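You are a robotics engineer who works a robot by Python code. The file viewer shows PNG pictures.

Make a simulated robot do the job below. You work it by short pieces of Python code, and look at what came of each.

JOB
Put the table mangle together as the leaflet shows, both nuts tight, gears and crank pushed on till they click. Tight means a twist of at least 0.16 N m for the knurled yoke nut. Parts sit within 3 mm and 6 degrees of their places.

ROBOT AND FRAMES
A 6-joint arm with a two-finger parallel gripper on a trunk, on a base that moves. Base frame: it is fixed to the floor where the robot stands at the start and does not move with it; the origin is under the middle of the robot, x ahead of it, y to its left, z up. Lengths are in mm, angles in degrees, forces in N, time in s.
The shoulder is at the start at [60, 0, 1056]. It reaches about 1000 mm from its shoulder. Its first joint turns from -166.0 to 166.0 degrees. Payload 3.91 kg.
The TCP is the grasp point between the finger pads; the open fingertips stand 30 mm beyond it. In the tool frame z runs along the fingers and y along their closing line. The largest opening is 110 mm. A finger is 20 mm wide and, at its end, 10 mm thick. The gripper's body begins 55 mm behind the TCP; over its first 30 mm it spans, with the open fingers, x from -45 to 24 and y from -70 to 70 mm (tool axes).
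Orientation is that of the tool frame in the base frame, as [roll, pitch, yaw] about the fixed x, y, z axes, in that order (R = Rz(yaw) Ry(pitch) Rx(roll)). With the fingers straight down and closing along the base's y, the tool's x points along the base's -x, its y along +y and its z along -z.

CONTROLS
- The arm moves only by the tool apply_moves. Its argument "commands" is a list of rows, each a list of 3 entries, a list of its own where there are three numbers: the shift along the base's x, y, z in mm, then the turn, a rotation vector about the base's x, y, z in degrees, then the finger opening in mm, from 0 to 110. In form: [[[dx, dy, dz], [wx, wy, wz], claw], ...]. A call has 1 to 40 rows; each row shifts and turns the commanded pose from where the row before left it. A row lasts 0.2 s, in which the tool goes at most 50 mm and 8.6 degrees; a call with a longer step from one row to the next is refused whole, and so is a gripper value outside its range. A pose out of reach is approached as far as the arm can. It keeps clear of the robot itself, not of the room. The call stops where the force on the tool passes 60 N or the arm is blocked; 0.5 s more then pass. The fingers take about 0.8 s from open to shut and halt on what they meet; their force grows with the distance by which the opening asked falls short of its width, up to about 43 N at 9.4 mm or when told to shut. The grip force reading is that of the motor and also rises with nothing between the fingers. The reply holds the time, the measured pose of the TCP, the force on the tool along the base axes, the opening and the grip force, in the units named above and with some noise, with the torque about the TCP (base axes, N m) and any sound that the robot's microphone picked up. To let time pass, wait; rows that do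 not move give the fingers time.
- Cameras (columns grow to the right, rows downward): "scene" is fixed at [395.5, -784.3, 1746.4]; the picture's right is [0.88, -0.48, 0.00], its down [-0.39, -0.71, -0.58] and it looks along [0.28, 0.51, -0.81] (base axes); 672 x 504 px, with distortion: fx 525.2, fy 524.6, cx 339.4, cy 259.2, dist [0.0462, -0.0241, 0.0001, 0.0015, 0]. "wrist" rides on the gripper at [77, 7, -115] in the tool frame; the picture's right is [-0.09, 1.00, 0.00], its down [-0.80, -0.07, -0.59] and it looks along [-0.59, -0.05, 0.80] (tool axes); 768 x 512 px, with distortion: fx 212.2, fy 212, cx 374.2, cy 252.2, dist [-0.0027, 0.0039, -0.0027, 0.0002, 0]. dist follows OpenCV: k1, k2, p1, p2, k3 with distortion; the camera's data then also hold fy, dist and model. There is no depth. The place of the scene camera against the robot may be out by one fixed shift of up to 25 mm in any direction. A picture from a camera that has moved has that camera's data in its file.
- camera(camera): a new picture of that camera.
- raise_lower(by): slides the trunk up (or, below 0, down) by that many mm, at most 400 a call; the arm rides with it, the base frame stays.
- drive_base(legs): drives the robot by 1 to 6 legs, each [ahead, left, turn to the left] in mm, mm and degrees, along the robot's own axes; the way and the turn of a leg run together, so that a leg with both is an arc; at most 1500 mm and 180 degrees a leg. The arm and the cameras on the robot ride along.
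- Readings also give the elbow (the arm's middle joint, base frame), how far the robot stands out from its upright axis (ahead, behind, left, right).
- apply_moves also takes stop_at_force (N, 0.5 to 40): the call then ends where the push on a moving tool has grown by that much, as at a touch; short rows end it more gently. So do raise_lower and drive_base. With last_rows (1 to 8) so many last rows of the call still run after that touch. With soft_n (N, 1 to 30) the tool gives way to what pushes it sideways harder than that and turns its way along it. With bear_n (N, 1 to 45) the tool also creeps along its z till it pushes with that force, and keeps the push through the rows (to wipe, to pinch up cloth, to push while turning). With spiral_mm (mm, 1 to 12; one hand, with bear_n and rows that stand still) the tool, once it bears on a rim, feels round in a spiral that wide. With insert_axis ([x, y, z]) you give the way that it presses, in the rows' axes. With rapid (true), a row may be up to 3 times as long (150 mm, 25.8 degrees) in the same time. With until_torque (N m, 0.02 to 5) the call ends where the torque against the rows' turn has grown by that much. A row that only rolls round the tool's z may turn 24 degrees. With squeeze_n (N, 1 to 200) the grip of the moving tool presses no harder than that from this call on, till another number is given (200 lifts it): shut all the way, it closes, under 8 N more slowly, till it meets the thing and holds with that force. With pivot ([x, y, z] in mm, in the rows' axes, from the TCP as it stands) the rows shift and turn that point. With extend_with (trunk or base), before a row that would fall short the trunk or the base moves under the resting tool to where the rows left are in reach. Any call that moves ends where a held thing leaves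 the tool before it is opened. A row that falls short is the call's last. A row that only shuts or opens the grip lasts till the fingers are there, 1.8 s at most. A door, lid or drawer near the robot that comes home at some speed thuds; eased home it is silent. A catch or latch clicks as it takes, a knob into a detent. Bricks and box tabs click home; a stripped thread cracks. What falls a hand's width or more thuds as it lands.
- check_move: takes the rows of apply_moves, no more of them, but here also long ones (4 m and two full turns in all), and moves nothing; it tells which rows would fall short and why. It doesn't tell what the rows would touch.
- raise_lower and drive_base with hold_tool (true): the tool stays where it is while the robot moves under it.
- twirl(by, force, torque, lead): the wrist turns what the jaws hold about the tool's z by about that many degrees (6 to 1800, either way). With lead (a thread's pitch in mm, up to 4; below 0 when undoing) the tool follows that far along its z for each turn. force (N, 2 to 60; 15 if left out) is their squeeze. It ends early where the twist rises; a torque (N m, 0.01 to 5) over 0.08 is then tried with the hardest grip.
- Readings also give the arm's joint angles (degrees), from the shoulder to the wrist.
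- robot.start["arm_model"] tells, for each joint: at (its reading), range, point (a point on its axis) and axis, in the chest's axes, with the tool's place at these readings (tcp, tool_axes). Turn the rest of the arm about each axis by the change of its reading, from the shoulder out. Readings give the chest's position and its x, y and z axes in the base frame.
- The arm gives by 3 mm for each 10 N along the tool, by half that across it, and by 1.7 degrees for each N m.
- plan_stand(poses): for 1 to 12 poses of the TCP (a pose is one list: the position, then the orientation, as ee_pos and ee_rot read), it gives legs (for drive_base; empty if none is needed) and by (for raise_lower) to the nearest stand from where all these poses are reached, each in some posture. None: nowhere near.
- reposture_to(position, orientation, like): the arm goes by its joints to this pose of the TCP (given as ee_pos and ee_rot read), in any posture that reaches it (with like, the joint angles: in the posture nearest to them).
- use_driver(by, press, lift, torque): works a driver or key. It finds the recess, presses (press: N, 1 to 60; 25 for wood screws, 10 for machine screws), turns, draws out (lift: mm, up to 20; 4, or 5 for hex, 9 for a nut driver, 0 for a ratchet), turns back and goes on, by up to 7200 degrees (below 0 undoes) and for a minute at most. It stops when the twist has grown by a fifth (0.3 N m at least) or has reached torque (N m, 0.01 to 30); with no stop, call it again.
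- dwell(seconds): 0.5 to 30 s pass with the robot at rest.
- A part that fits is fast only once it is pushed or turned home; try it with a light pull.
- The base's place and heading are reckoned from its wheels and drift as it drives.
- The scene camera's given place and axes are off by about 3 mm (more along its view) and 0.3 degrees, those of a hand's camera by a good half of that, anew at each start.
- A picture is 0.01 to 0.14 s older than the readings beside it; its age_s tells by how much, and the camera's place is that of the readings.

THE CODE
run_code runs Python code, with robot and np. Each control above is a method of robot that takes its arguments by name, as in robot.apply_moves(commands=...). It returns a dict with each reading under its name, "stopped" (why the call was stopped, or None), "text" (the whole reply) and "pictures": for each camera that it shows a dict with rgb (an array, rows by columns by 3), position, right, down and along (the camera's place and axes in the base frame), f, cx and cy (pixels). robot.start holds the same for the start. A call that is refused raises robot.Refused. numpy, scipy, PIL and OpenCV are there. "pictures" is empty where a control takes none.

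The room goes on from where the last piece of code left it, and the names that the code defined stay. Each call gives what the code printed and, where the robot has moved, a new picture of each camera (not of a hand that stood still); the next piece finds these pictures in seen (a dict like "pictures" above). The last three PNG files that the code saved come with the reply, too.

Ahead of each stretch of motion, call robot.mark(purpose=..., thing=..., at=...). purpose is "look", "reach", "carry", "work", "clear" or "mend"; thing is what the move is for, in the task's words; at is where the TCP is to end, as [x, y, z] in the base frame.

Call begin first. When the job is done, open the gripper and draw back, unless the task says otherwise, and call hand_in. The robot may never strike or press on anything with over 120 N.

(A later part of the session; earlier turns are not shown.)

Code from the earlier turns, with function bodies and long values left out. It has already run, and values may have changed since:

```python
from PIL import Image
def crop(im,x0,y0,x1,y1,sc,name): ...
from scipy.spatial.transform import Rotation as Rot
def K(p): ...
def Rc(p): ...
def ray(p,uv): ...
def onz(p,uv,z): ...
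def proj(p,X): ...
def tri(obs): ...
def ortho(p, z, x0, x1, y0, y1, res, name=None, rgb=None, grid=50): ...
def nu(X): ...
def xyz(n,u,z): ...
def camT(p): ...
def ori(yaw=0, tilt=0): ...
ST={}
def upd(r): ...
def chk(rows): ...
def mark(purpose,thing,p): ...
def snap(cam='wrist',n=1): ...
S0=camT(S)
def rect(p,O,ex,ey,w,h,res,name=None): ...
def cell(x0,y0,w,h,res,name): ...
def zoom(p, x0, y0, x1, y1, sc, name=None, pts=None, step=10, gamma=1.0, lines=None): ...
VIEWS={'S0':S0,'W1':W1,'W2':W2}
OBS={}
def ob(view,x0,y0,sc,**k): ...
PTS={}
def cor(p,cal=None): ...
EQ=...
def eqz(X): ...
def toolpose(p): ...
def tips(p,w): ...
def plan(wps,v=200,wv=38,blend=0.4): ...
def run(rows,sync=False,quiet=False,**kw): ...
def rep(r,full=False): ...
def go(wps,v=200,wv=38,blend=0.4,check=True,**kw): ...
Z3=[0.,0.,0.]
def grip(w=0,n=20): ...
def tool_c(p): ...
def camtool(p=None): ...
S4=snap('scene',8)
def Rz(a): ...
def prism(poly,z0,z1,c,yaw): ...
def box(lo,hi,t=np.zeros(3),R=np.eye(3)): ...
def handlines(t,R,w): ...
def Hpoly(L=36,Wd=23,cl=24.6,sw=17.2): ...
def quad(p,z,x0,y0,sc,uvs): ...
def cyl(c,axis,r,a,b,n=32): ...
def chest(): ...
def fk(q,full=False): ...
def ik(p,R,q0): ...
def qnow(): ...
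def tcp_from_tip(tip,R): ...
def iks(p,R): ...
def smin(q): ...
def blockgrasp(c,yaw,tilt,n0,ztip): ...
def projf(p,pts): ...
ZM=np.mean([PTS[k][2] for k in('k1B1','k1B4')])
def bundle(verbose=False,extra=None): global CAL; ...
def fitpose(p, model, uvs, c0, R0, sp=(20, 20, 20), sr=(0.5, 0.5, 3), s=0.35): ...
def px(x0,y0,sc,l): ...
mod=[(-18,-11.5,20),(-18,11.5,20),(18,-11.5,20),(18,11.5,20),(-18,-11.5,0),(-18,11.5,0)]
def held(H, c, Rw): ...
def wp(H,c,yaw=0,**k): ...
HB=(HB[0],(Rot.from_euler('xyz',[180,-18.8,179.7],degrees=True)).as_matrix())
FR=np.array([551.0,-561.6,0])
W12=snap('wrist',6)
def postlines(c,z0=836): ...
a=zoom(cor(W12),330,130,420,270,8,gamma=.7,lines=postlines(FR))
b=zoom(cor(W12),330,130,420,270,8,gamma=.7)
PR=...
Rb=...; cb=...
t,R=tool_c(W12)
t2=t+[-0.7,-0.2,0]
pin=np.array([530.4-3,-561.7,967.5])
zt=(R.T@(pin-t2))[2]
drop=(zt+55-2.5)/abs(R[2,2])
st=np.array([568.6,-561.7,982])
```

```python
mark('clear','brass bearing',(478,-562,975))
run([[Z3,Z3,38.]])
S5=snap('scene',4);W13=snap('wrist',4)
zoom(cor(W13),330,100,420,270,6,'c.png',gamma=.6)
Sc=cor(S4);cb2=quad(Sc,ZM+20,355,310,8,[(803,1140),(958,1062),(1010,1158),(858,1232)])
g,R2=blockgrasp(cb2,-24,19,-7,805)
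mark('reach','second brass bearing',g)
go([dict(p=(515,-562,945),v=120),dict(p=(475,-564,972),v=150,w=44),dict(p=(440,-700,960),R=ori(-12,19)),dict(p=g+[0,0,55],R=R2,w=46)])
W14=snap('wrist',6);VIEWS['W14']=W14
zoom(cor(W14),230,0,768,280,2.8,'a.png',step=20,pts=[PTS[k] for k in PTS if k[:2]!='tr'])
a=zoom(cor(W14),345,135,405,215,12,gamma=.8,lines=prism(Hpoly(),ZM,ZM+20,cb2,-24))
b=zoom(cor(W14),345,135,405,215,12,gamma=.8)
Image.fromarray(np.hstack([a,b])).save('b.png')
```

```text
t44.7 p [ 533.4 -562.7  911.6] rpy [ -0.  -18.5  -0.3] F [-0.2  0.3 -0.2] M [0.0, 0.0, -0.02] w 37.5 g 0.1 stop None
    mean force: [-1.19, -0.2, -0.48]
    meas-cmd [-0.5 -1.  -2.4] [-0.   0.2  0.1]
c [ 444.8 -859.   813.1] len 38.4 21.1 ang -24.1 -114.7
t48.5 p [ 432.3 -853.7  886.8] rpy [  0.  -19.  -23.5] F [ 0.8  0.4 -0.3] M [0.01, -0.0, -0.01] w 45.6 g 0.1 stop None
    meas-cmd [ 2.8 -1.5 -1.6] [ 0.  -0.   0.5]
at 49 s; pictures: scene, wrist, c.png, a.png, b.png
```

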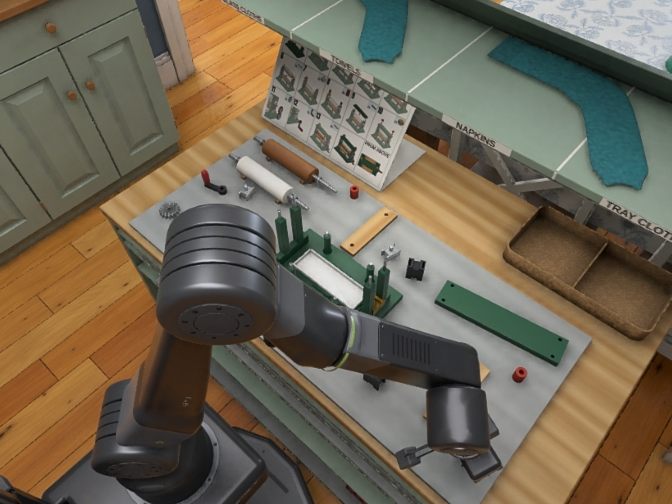

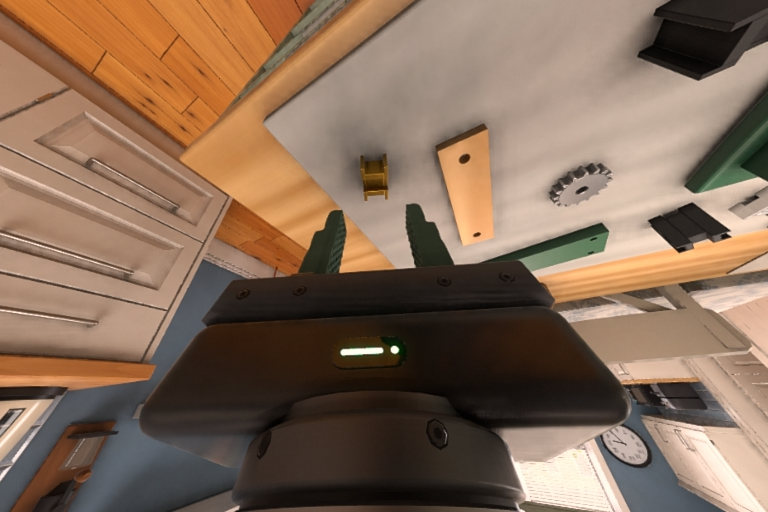

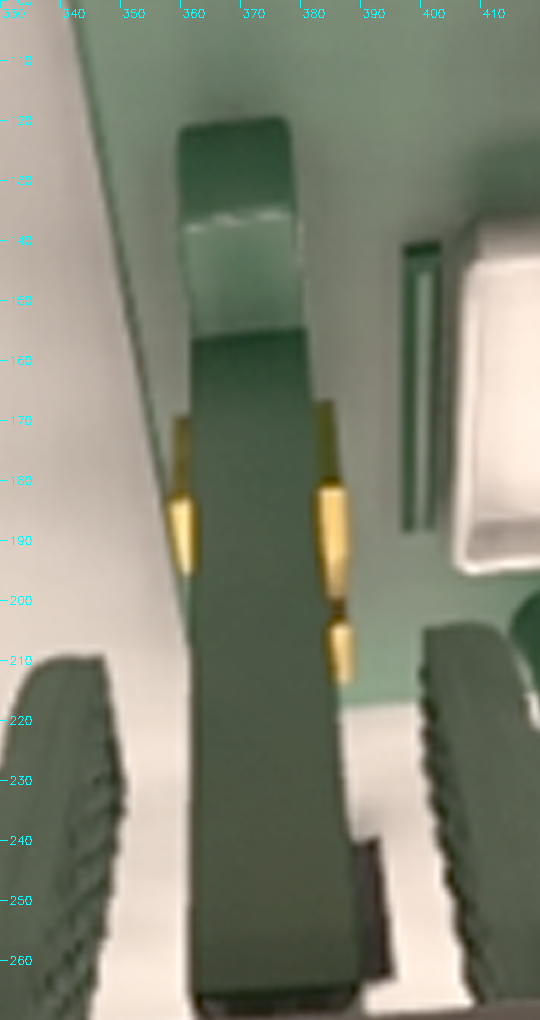

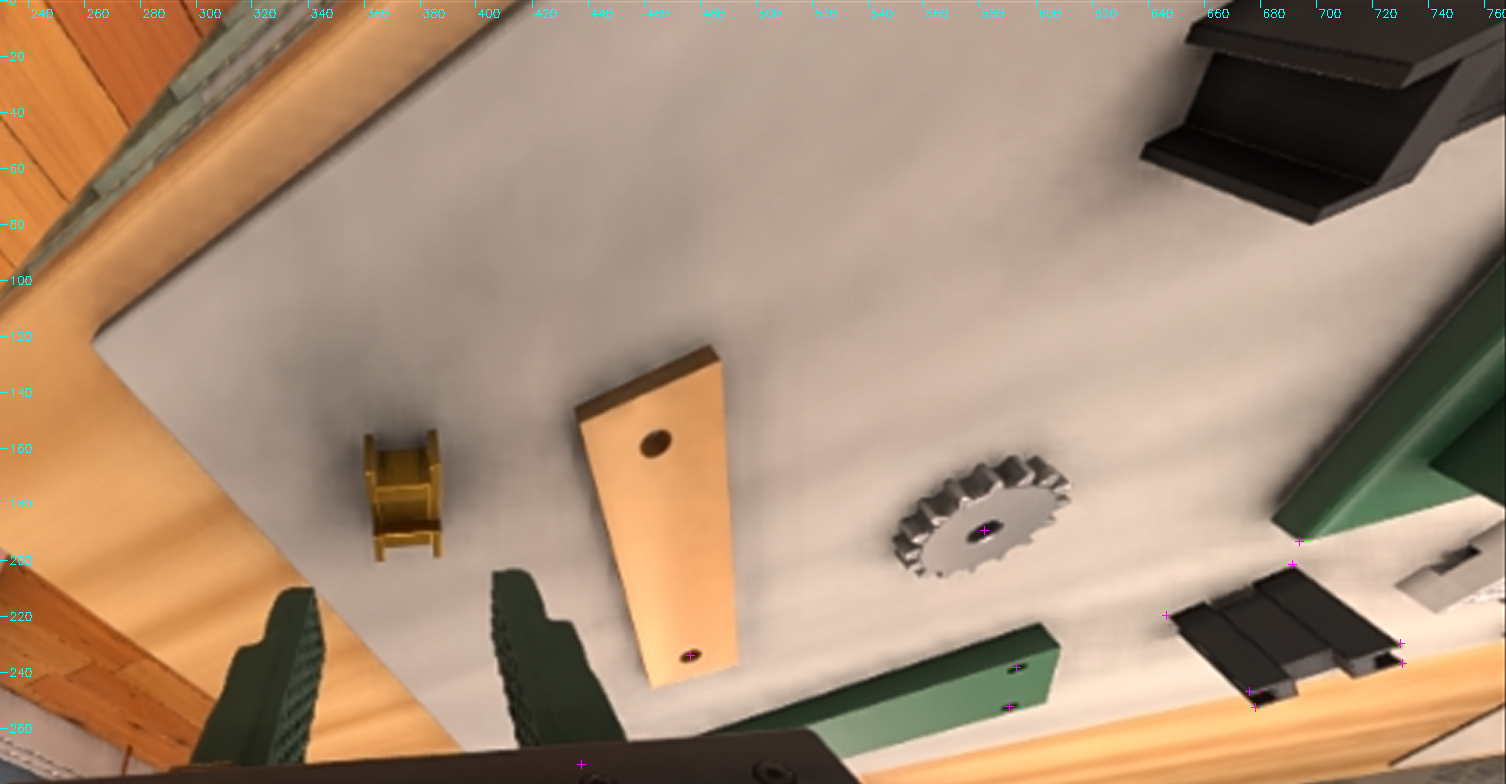

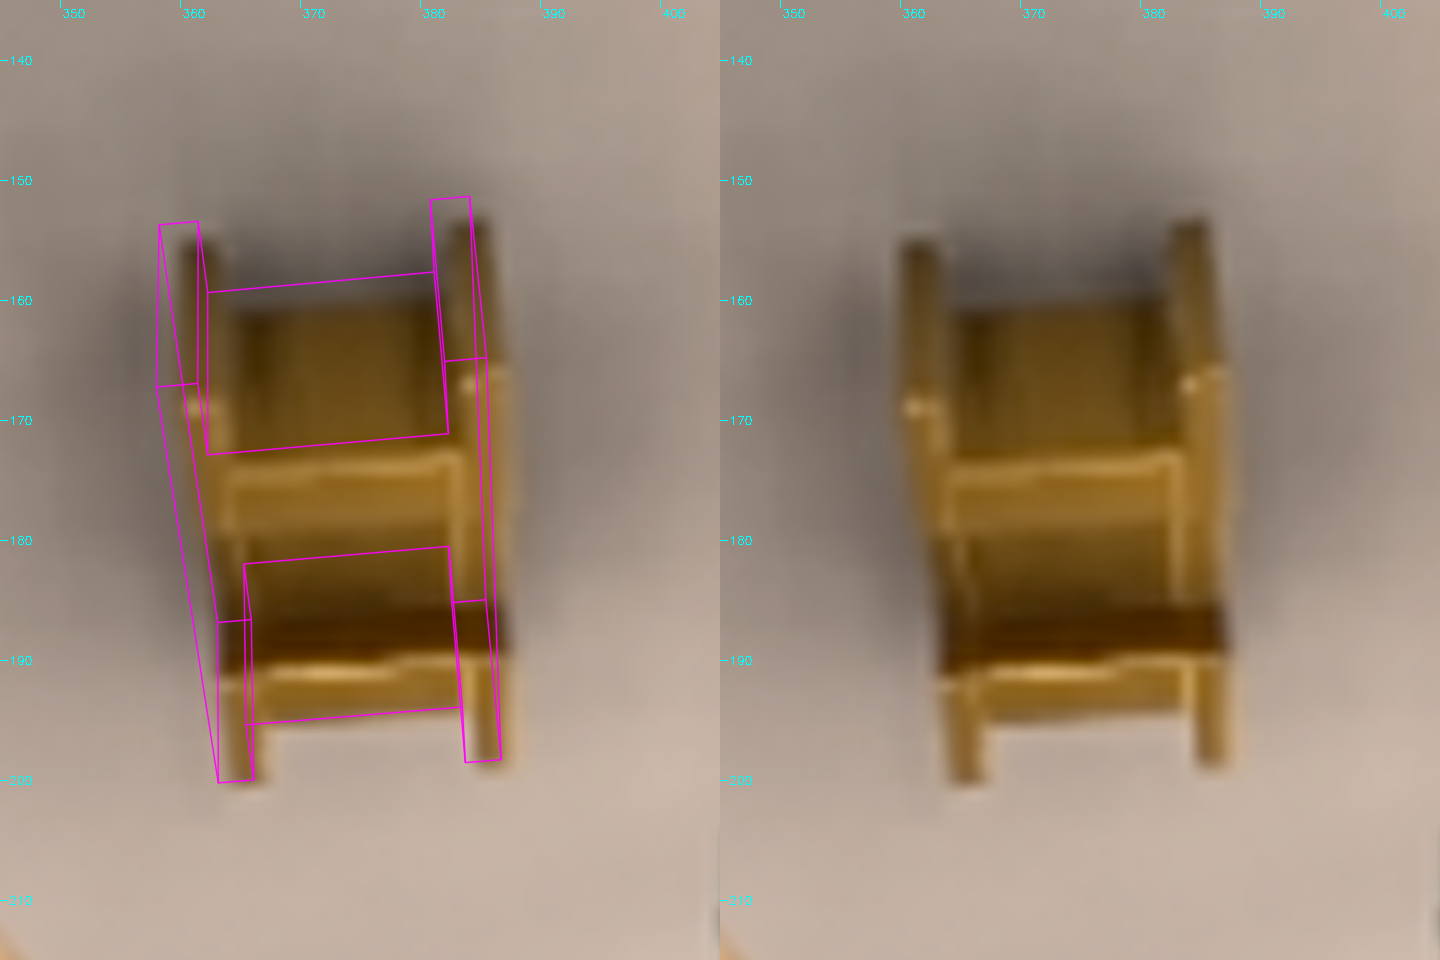

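```python
def onplane(p,uv,axis,val):
    o,d=ray(p,uv);return o+d*(val-o[axis])/d[axis]
c=cor(W13)
print('flange bottom/top, sill',[onplane(c,(330+a/6,100+b/6),0,n) for a,b,n in((323,400,533),(332,487,533),(250,334,522))])
ob('W14',230,0,2.8,b2B=(690,656),b2F=(655,443),gear2=(985,532),yFL=(1017,668),yBL=(1010,707),k1B4=(1293,566),k1B1=(1169,616))
bundle()
cb,Rb=fitpose(cor(W14),mod,px(345,135,12,[(179,398),(510,366),(229,787),(510,768),(180,240),(489,217)]),np.array([*cb2[:2],ZM]),Rz(-24),sp=(5,5,.3))
yaw=Rot.from_matrix(Rb).as_euler('xyz',degrees=True)[2];print(cb,yaw,tool_c(W14)[0],ST['cp'])
def setpose(view):
    t,R=tool_c(view);ST['cp']=t.copy();ST['cR']=Rot.from_matrix(R)
setpose(W14)
g,R2=blockgrasp(cb,yaw,19,-7,805)
go([dict(p=g+[0,0,15],R=R2,v=120,w=42),dict(p=g,v=50,w=40)],blend=0.3)
grip(0,35)
FL=np.array([551.8,-331.6,0])
mark('carry','second brass bearing',held(HB,FL+[0,0,876],np.eye(3))[0])
go([wp(HB,(446,-858,850),yaw),wp(HB,(440,-740,960),-14),wp(HB,(450,-560,1000),-5),wp(HB,(540,-360,1003),0),wp(HB,FL+[0,0,998],0,v=80),wp(HB,FL+[0,0,952],0,v=70)])
W15=snap('wrist',6);VIEWS['W15']=W15
a=zoom(cor(W15),330,130,420,270,8,gamma=.7,lines=postlines(FL));b=zoom(cor(W15),330,130,420,270,8,gamma=.7)
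Image.fromarray(np.hstack([a,b])).save('a.png')
zoom(cor(W15),20,0,700,280,2.3,'b.png',step=20,pts=[PTS[k] for k in PTS if k[:2]!='tr'])
print(toolpose(W15)[0])
```

```text
flange bottom/top, sill [array([ 533. , -551.7,  835.5]), array([ 533. , -551.6,  855.1]), array([ 522. , -561. ,  835.5])]
CAL [-0.41, 11.69, -2.83, -0.29, 0.15, 0.13, -0.7, 1.54, -0.84, -0.19, 0.02, 0.14] last dv [-0.11, -0.07, -0.07, 0.03, -0.03, -0.04]
fit d [1.27, 0.38, -0.11, -0.22, -0.04, -0.98] res px [0.1 0.5 0.3 0.3 0.4 0.5]
[ 446.1 -858.6  793. ] -24.97816301402989 [ 432.5 -854.   886.8] [ 430.5 -852.7  887.8]
t49.9 p [ 428.3 -850.1  835.6] rpy [  0.  -19.  -25.4] F [0.3 0.4 0.2] M [-0.02, 0.01, -0.02] w 40.0 g 0.1 stop None
    meas-cmd [-2.6  1.4  2.2] [-0.   0.  -0.4]
t51.2 p [ 428.1 -850.1  835.4] rpy [  0.1 -19.2 -25.5] F [ 0.3  0.3 -0.3] M [0.03, 0.01, 0.01] w 22.4 g 33.3 stop None
    mean force: [0.16, 0.07, -0.02]
    meas-cmd [-1.9  1.   1.3] [-0.  -0.2 -0.3]
t56.9 p [ 535.6 -331.6  990.2] rpy [ -0.1 -19.   -0.2] F [ 0.8 -0.7 -0.8] M [0.01, -0.0, -0.03] w 22.3 g 33.4 stop None
    meas-cmd [ 0.1  0.3 -0.8] [-0.2 -0.2  0.1]
[ 536.6 -331.3  991.9]
at 57 s; pictures: scene, wrist, a.png, b.png
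```

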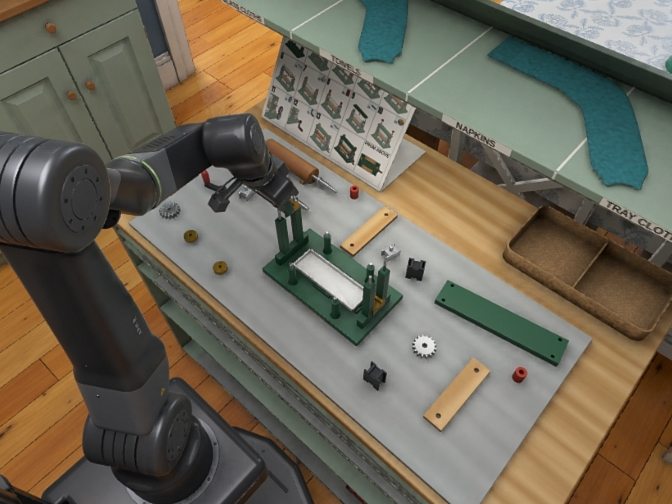

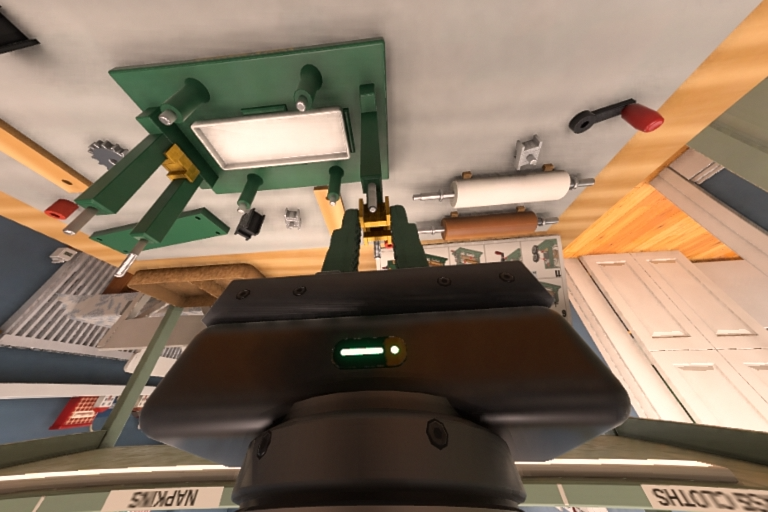

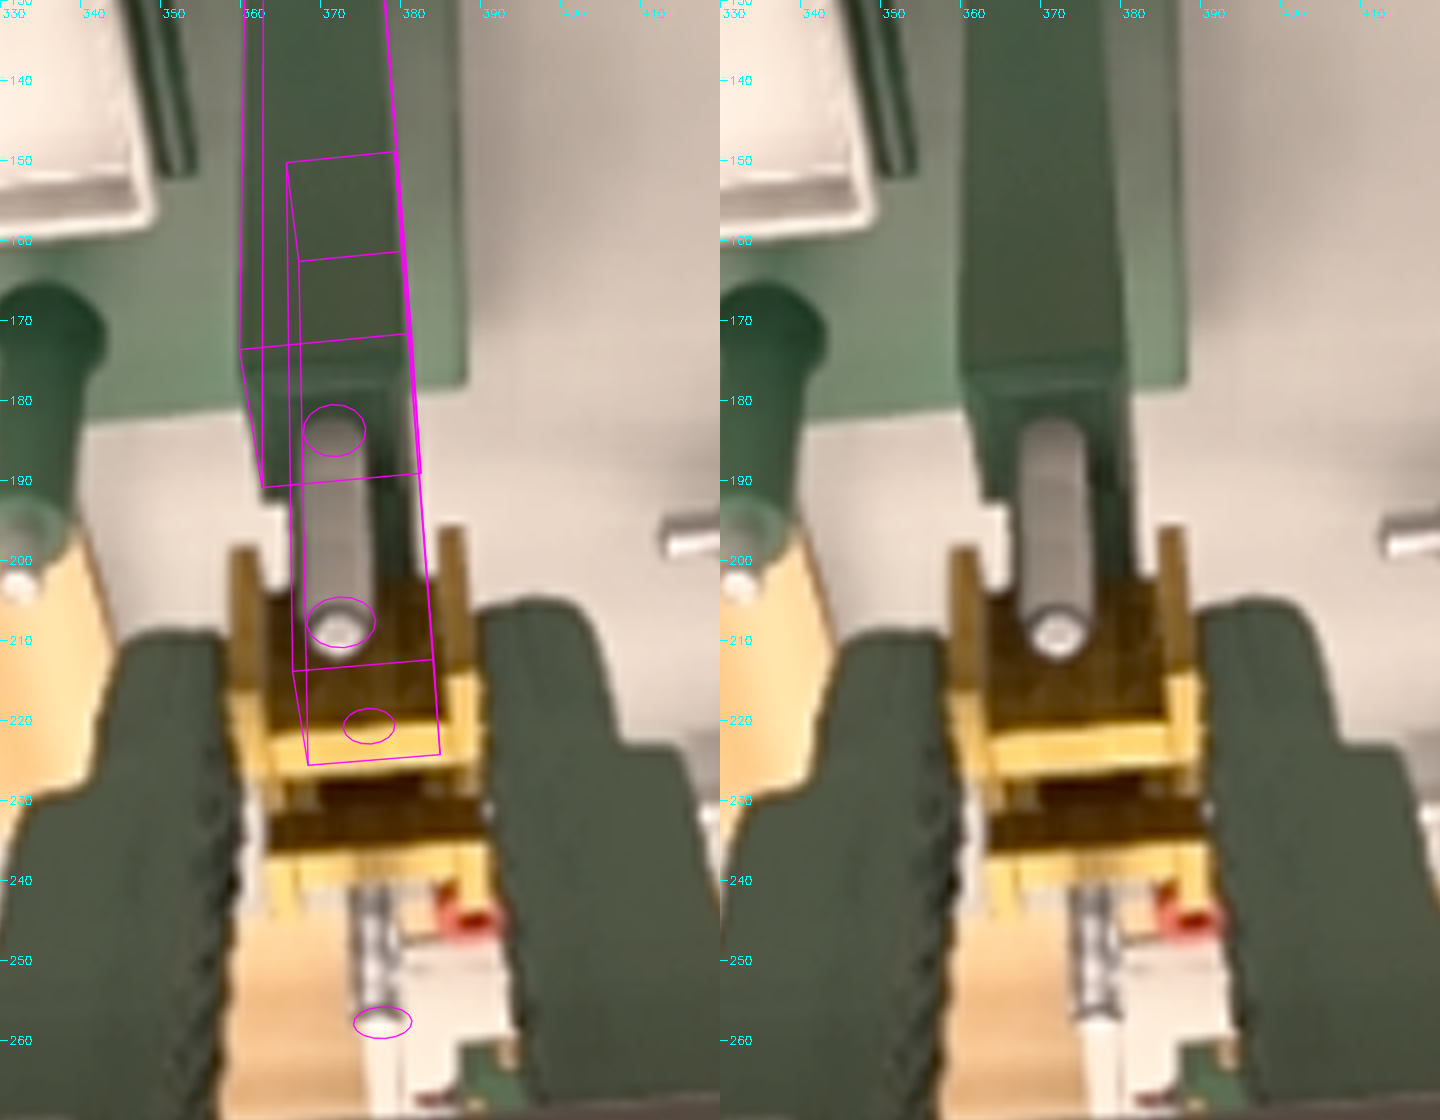

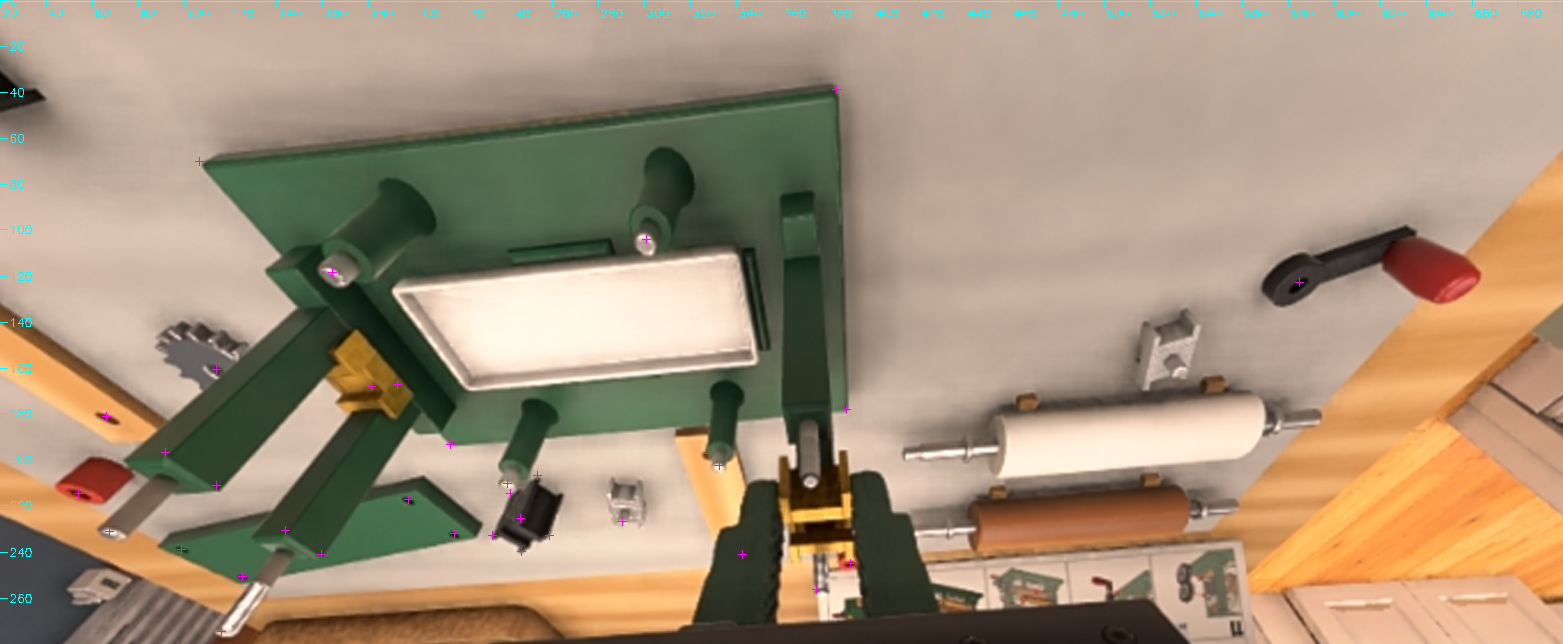

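```python
ob('W15',330,130,8,pinFL=(338,635),studBL=(378,1022))
ob('W15',20,0,2.3,pegFR=(334,273),pegFL=(646,243),pegBL=(718,465),pegBR=(508,485),pinFR=(110,532),studBR=(225,633),b2B=(108,417),yFL=(409,501),yFR=(183,550),crank=(1298,286),red2=(79,494),cap1=(1180,372))
ob('W12',200,0,2.8,pinFL=(1508,499));OBS['pinFL'].pop('W12')
bundle()
print(PTS['pinFL'],PTS['studBL'])
t,R=tool_c(W15)
cb,Rb=fitpose(cor(W15),mod,px(330,130,8,[(227,692),(486,671),(272,920),(500,906),(229,546),(465,526)]),t+R@HB[0],R@HB[1],sp=(2,2,2))
print(t,cb,t+R@HB[0],Rot.from_matrix(Rb).as_euler('xyz',degrees=True))
c=cor(W15);print([onz(c,(330+a/8,130+b/8),939.8) for a,b in ((241,362),(407,347),(262,503))])
```

```text
CAL [0.39, 12.68, -1.11, -0.39, 0.16, 0.16, -0.78, 1.61, -0.86, -0.17, 0.02, 0.14] last dv [-0.49, -0.08, -0.45, 0.08, -0.01, -0.07]
[ 531.7 -332.2  967.4] [ 572.6 -332.4  981.5]
fit d [2.49, -0.06, -3.97, -0.11, 0.32, -0.06] res px [0.2 0.4 1.1 1.2 0.5 0.7]
[ 536.  -331.4  991.3] [ 554.8 -331.2  948.4] [ 552.3 -331.2  952.3] [-0.4  0.3  0.1]
[array([ 523.1, -339.8,  939.8]), array([ 523.1, -324.3,  939.8]), array([ 539.6, -340. ,  939.8])]
at 57 s; pictures: none, as the robot has not moved
```

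```python
FL=np.array([552.1,-332.2,0])
d=np.array([FL[0]-555.0,FL[1]-cb[1],0]);t2=t+d
pin=np.array([531.7-3,-332.2,967.5]);zt=(R.T@(pin-t2))[2];drop=(zt+55-3.5)/abs(R[2,2]);print(d,zt,drop,'bottom ends',cb[2]-drop)
mark('work','second brass bearing',t2-[0,0,drop])
r=go([dict(d=(d[0],d[1],-2),v=12),dict(d=(0,0,-14),v=15),dict(d=(0,0,-(drop-16)),v=25)],blend=0.2,stop_at_force=6)
```

```text
[-2.9 -1.   0. ] 21.110072418474328 76.72708847080906 bottom ends 871.6249449983518
t61.4 p [ 531.8 -332.6  914.3] rpy [ -0.1 -19.   -0.2] F [-0.3  0.4 -1.2] M [-0.01, 0.01, -0.01] w 22.3 g 33.6 stop None
    meas-cmd [-0.9  0.2  0.3] [-0.1 -0.1  0. ]
at 61 s; pictures: scene, wrist
```

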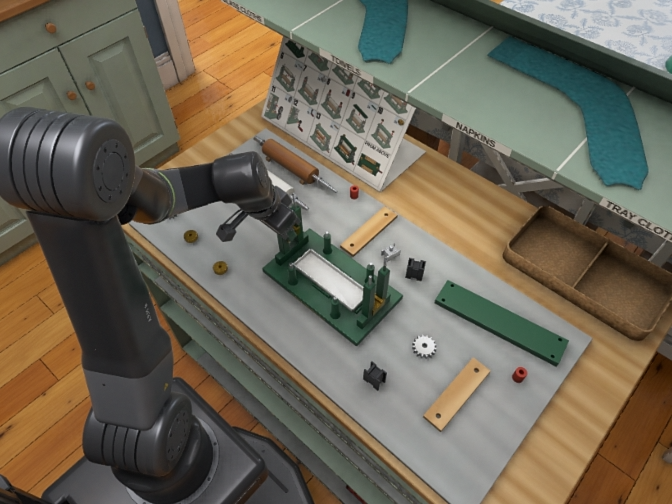

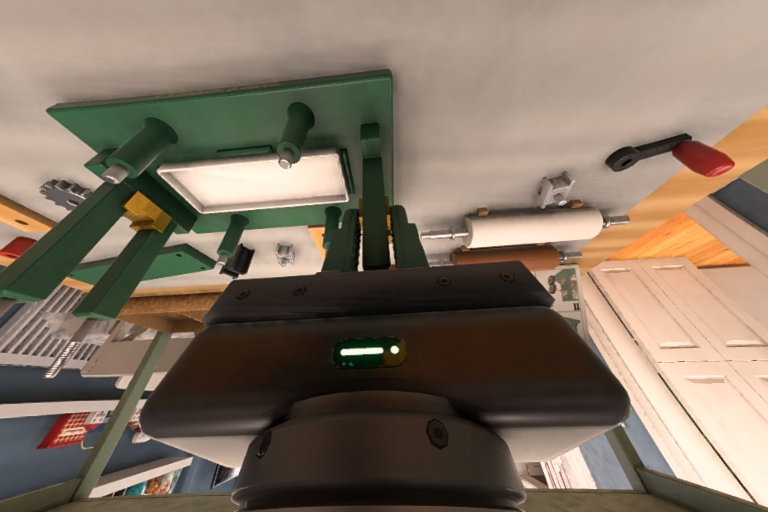

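```python
mark('clear','second brass bearing',(520,-332,1020))
run([[Z3,Z3,38.]])
W16=snap('wrist',6);VIEWS['W16']=W16
c=cor(W16)
zoom(c,330,100,420,270,5,'c.png',gamma=.6)
a=zoom(cor(W15),400,125,620,250,7,gamma=.9);Image.fromarray(a).save('a.png')
a=zoom(cor(W12),510,160,720,245,7,gamma=.9);Image.fromarray(a).save('b.png')
print(tri([(cor(W15),(166,497)),(cor(S0),(475,134))]),tri([(cor(W12),(660,499)),(cor(S0),(345,66))]))
```

```text
t62.2 p [ 530.5 -332.1  915.8] rpy [ -0.1 -19.   -0.2] F [ 0.8 -0.3 -0.2] M [0.02, -0.01, 0.01] w 38.4 g 0.0 stop None
    mean force: [-0.22, 0.33, -0.59]
    meas-cmd [-1.9  0.6  1.7] [-0.1 -0.1  0. ]
(array([ 753.1, -586.4, 1160.6]), [0.1, 0.1]) (array([ 751.9, -311.6, 1160.8]), [3.4, 3.4])
at 62 s; pictures: scene, wrist, c.png, a.png, b.png
```

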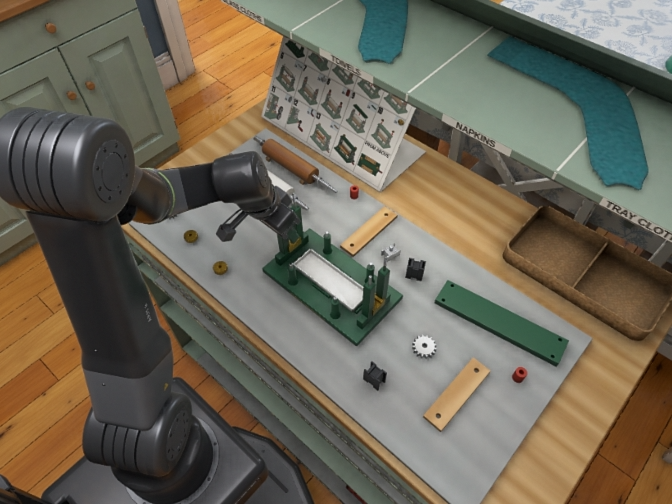

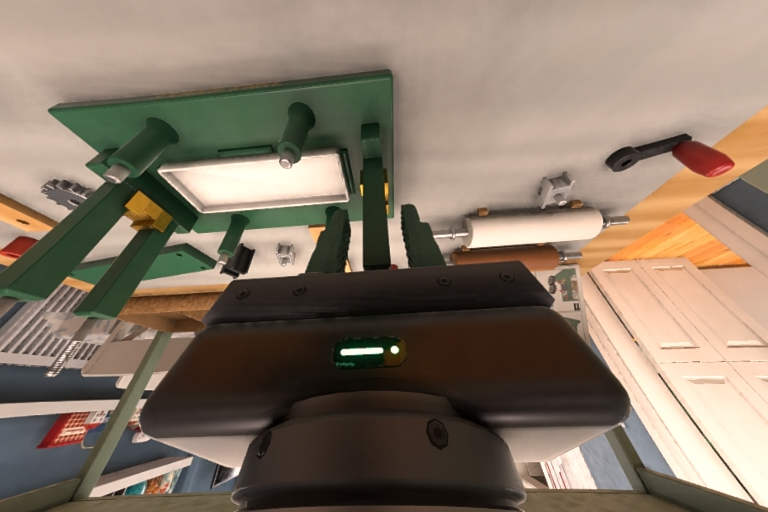

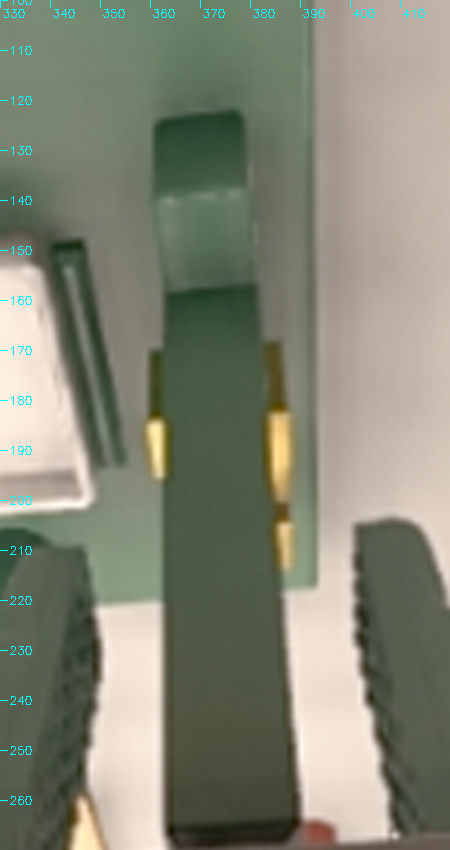

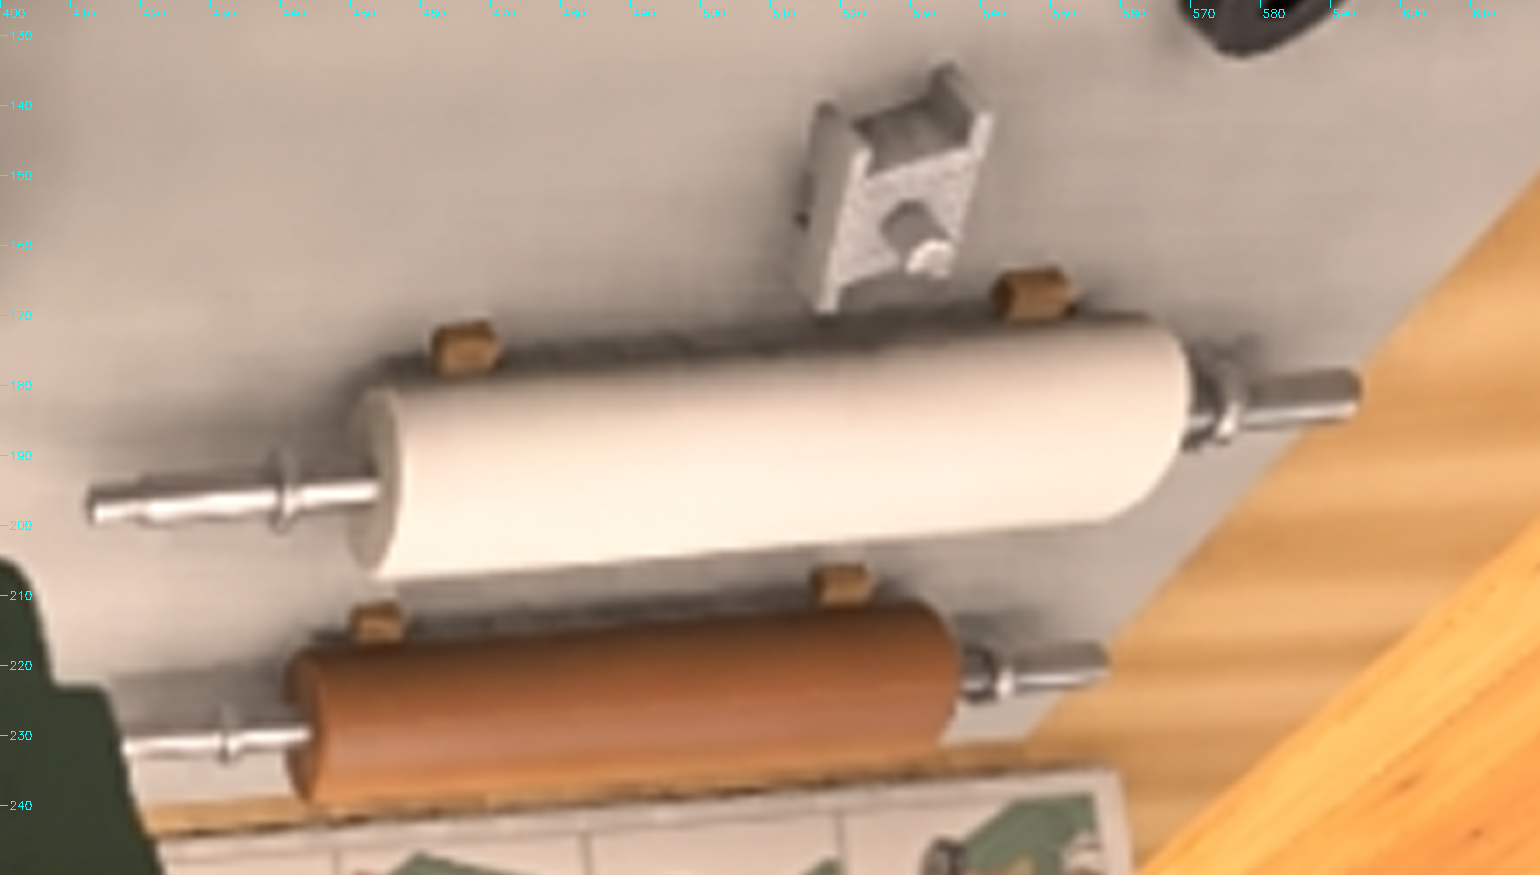

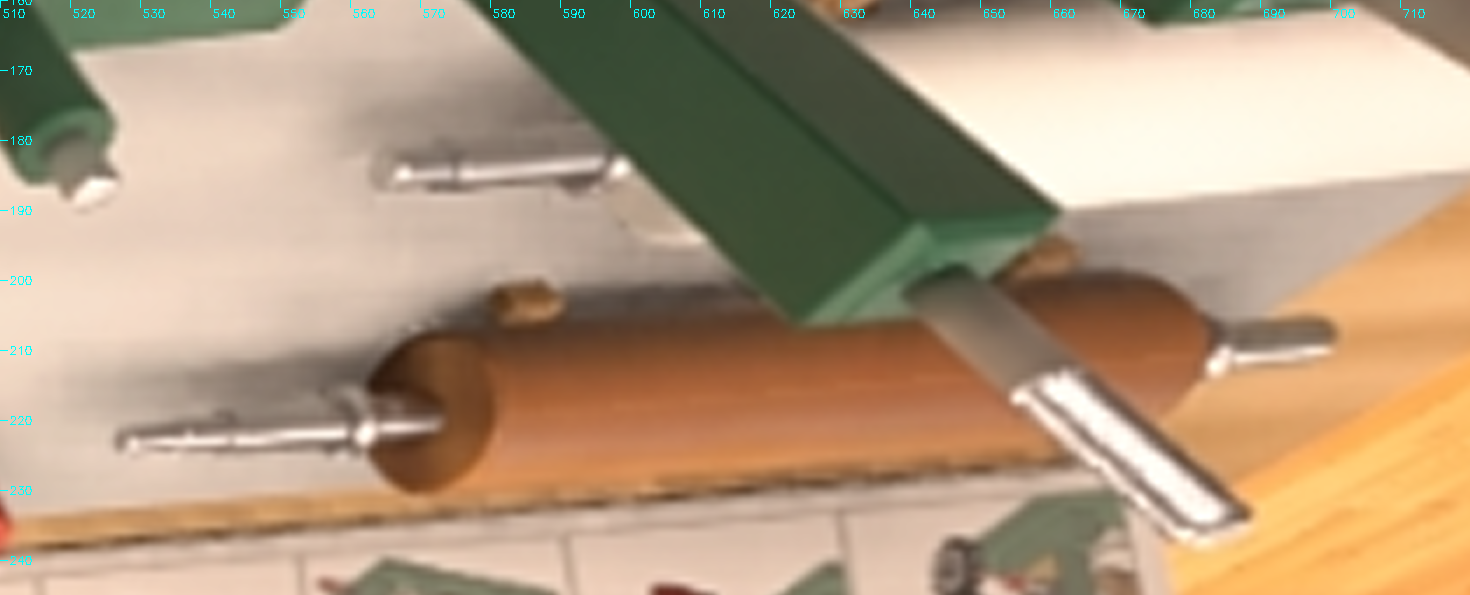

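```python
ob('W4',0,40,5,wTip=(840,237),wStep=(893,354),wCol=(1018,606),wEnd=(1075,742),bStep2=(135,241),bStep=(237,364),bCol=(447,617),bEnd=(552,762))
ob('W5',0,60,5,wTip=(483,117),wStep=(581,273),wCol=(785,588),wEnd=(880,750))
ob('W15',400,125,7,wTip=(88,504),wStep=(140,501),wCol=(286,492),wEnd=(374,484),bCol=(228,736),bEnd=(306,727),wColL=(1226,402),wTipL=(1350,393),bColL=(998,673),bTipL=(1100,666))
ob('W12',510,160,7,bTip=(122,438),bCol=(356,416),bEnd=(428,412),bTipL=(1325,338))
ob('W3',40,0,6,bTip=(637,491),bStep2=(698,603),bStep=(743,692),bCol=(856,896))
ob('S0',125,125,6,bTipL=(776,72),wTipL=(628,177),bTip=(1268,400),wTip=(1096,499),wColL=(672,203),bColL=(820,100))
EQ.append(['wTip','wStep','wCol','wEnd','wColL','wTipL','bTip','bStep2','bStep','bCol','bEnd','bColL','bTipL'])
bundle()
for k in EQ[-1]: print(k,PTS[k])
```

```text
CAL [1.41, 10.76, -1.01, -0.36, 0.05, 0.17, -0.73, 1.72, -0.97, -0.17, 0.01, 0.16] last dv [-0.41, 0.06, -0.25, 0.04, -0.01, -0.04]
bCol [ 746.  -232.7  814.9] {'W4': 0.3, 'W15': 0.5, 'W12': 1.2, 'W3': 0.2}
wTip [ 661.  -274.7  814.7]
wStep [ 661.5 -262.9  814.7]
wCol [ 661.8 -232.   814.8]
wEnd [ 663.2 -211.5  814.8]
wColL [661.7 -29.  814.7]
wTipL [661.7  -3.7 814.7]
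bTip [ 746.  -289.   814.7]
bStep2 [ 745.8 -275.2  814.7]
bStep [ 746.2 -263.3  814.7]
bCol [ 746.  -232.7  814.9]
bEnd [ 748.2 -211.2  814.7]
bColL [747.4 -30.  814.7]
bTipL [747.4  -3.2 814.8]
at 62 s; pictures: none, as the robot has not moved
```

```python
mark('reach','brown lower roller',(746.7,-131,837))
go([dict(p=(522,-332,1022),v=150),dict(p=(545,-270,1020),R=ori(20,14),w=50),dict(p=(610,-185,965),R=ori(55,6),w=60),dict(p=(675,-135,890),R=ori(84,0),w=64),dict(p=(746.7,-131,880),R=ori(90.2),v=130)],wv=42)
W17=snap('wrist',6);VIEWS['W17']=W17
def rollerlines(c,yaw=0,long=True):
    ax=Rz(yaw)@[0,1.,0];c=np.array(c,float)
    Ls=cyl(c,ax,22,-80,80)+cyl(c,ax,9,-103,-100)+cyl(c,ax,9,100,103)+cyl(c,ax,5,-132,127.5)+cyl(c,ax,4,-144,-158 if long else -144)
    return Ls
zoom(cor(W17),200,0,680,280,3.2,'a.png',step=20,lines=rollerlines((746.7,-131,814.8),0.2)+rollerlines((661.6,-131,814.8),0,False))
print(toolpose(W17)[0])
```

```text
t67.2 p [ 746.  -129.2  880.5] rpy [ 0.2 -0.1 90.1] F [ 0.1 -0.  -0.6] M [0.01, 0.01, 0.0] w 63.8 g 0.1 stop None
    meas-cmd [-0.7  1.8  0.5] [ 0.1  0.2 -0.1]
[ 747.4 -129.6  881.3]
at 67 s; pictures: scene, wrist, a.png
```

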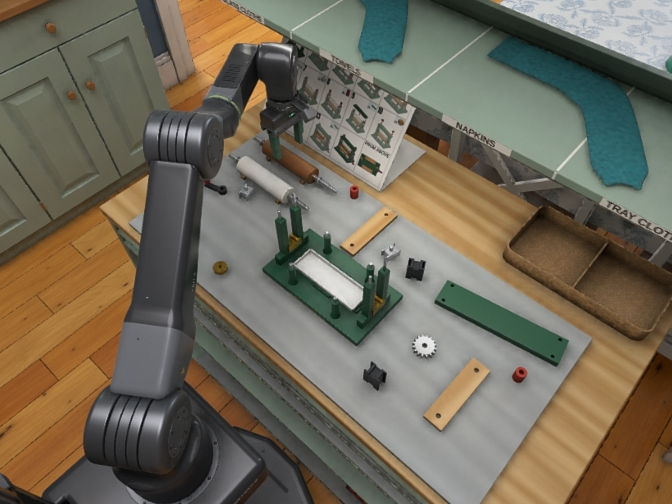

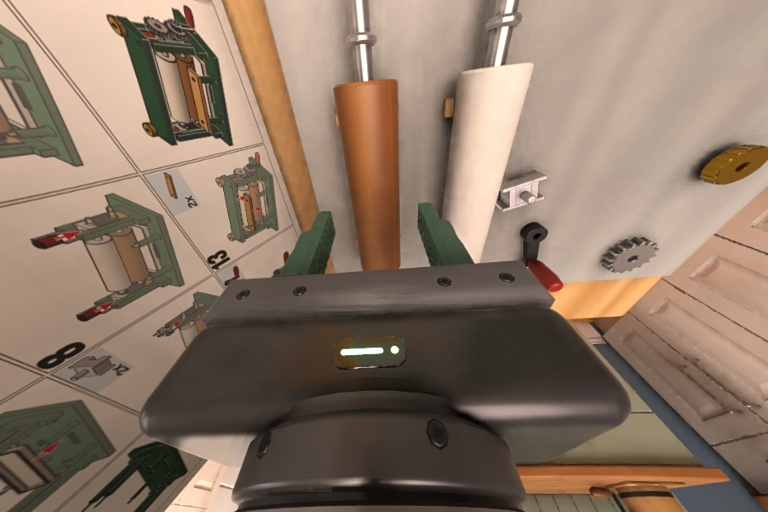

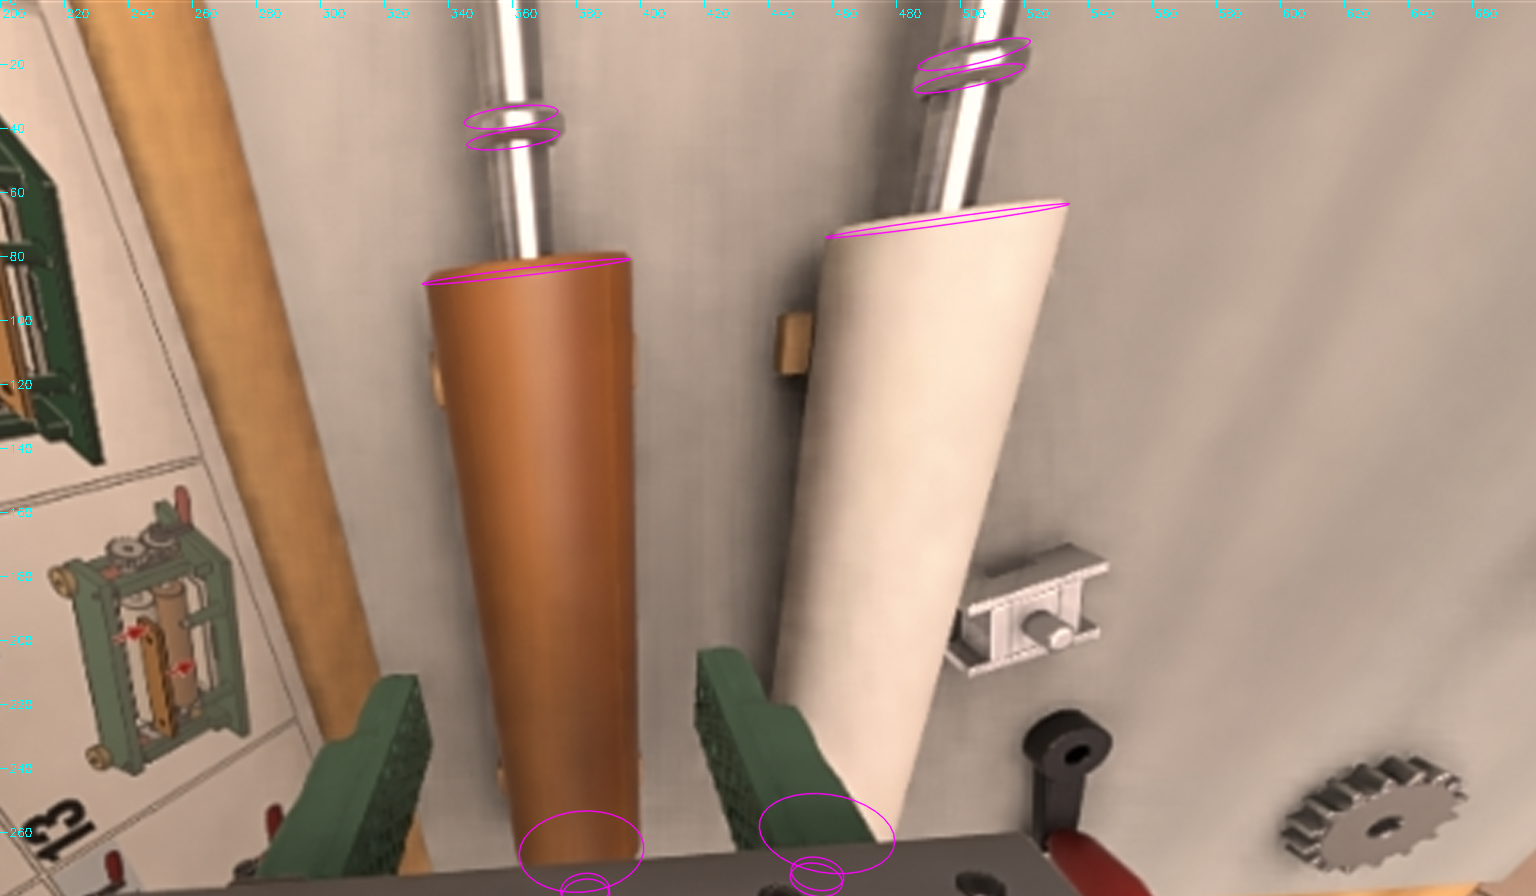

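```python
ob('W17',200,0,3.2,bCol=(516,127),wCol=(972,66),cap1=(1060,636),crank=(1077,754),gear1=(1385,827))
go([dict(p=(746.6,-133,835),v=70,w=60)],blend=0.3)
grip(0,43)
W18=snap('wrist',6);VIEWS['W18']=W18
zoom(cor(W18),250,0,600,280,4,'a.png',step=20,lines=rollerlines((746.7,-131,814.8),0.2)+rollerlines((661.6,-131,814.8),0,False))
print(toolpose(W18)[0])
```

```text
t68.7 p [ 746.7 -131.3  836.5] rpy [ 0.3  0.  90.1] F [0.6 0.2 0.5] M [0.01, -0.01, -0.02] w 60.6 g 0.0 stop None
    meas-cmd [0.1 1.7 1.5] [-0.   0.2 -0.1]
t70.0 p [ 747.3 -131.2  836.2] rpy [ 0.3  0.  90. ] F [0.1 0.1 0.9] M [-0.1, 0.02, 0.01] w 43.2 g 42.7 stop None
    mean force: [-0.23, -0.01, 0.05]
    meas-cmd [0.6 1.2 0.7] [-0.   0.1 -0.1]
[ 748.1 -131.3  835.9]
at 70 s; pictures: scene, wrist, a.png
```

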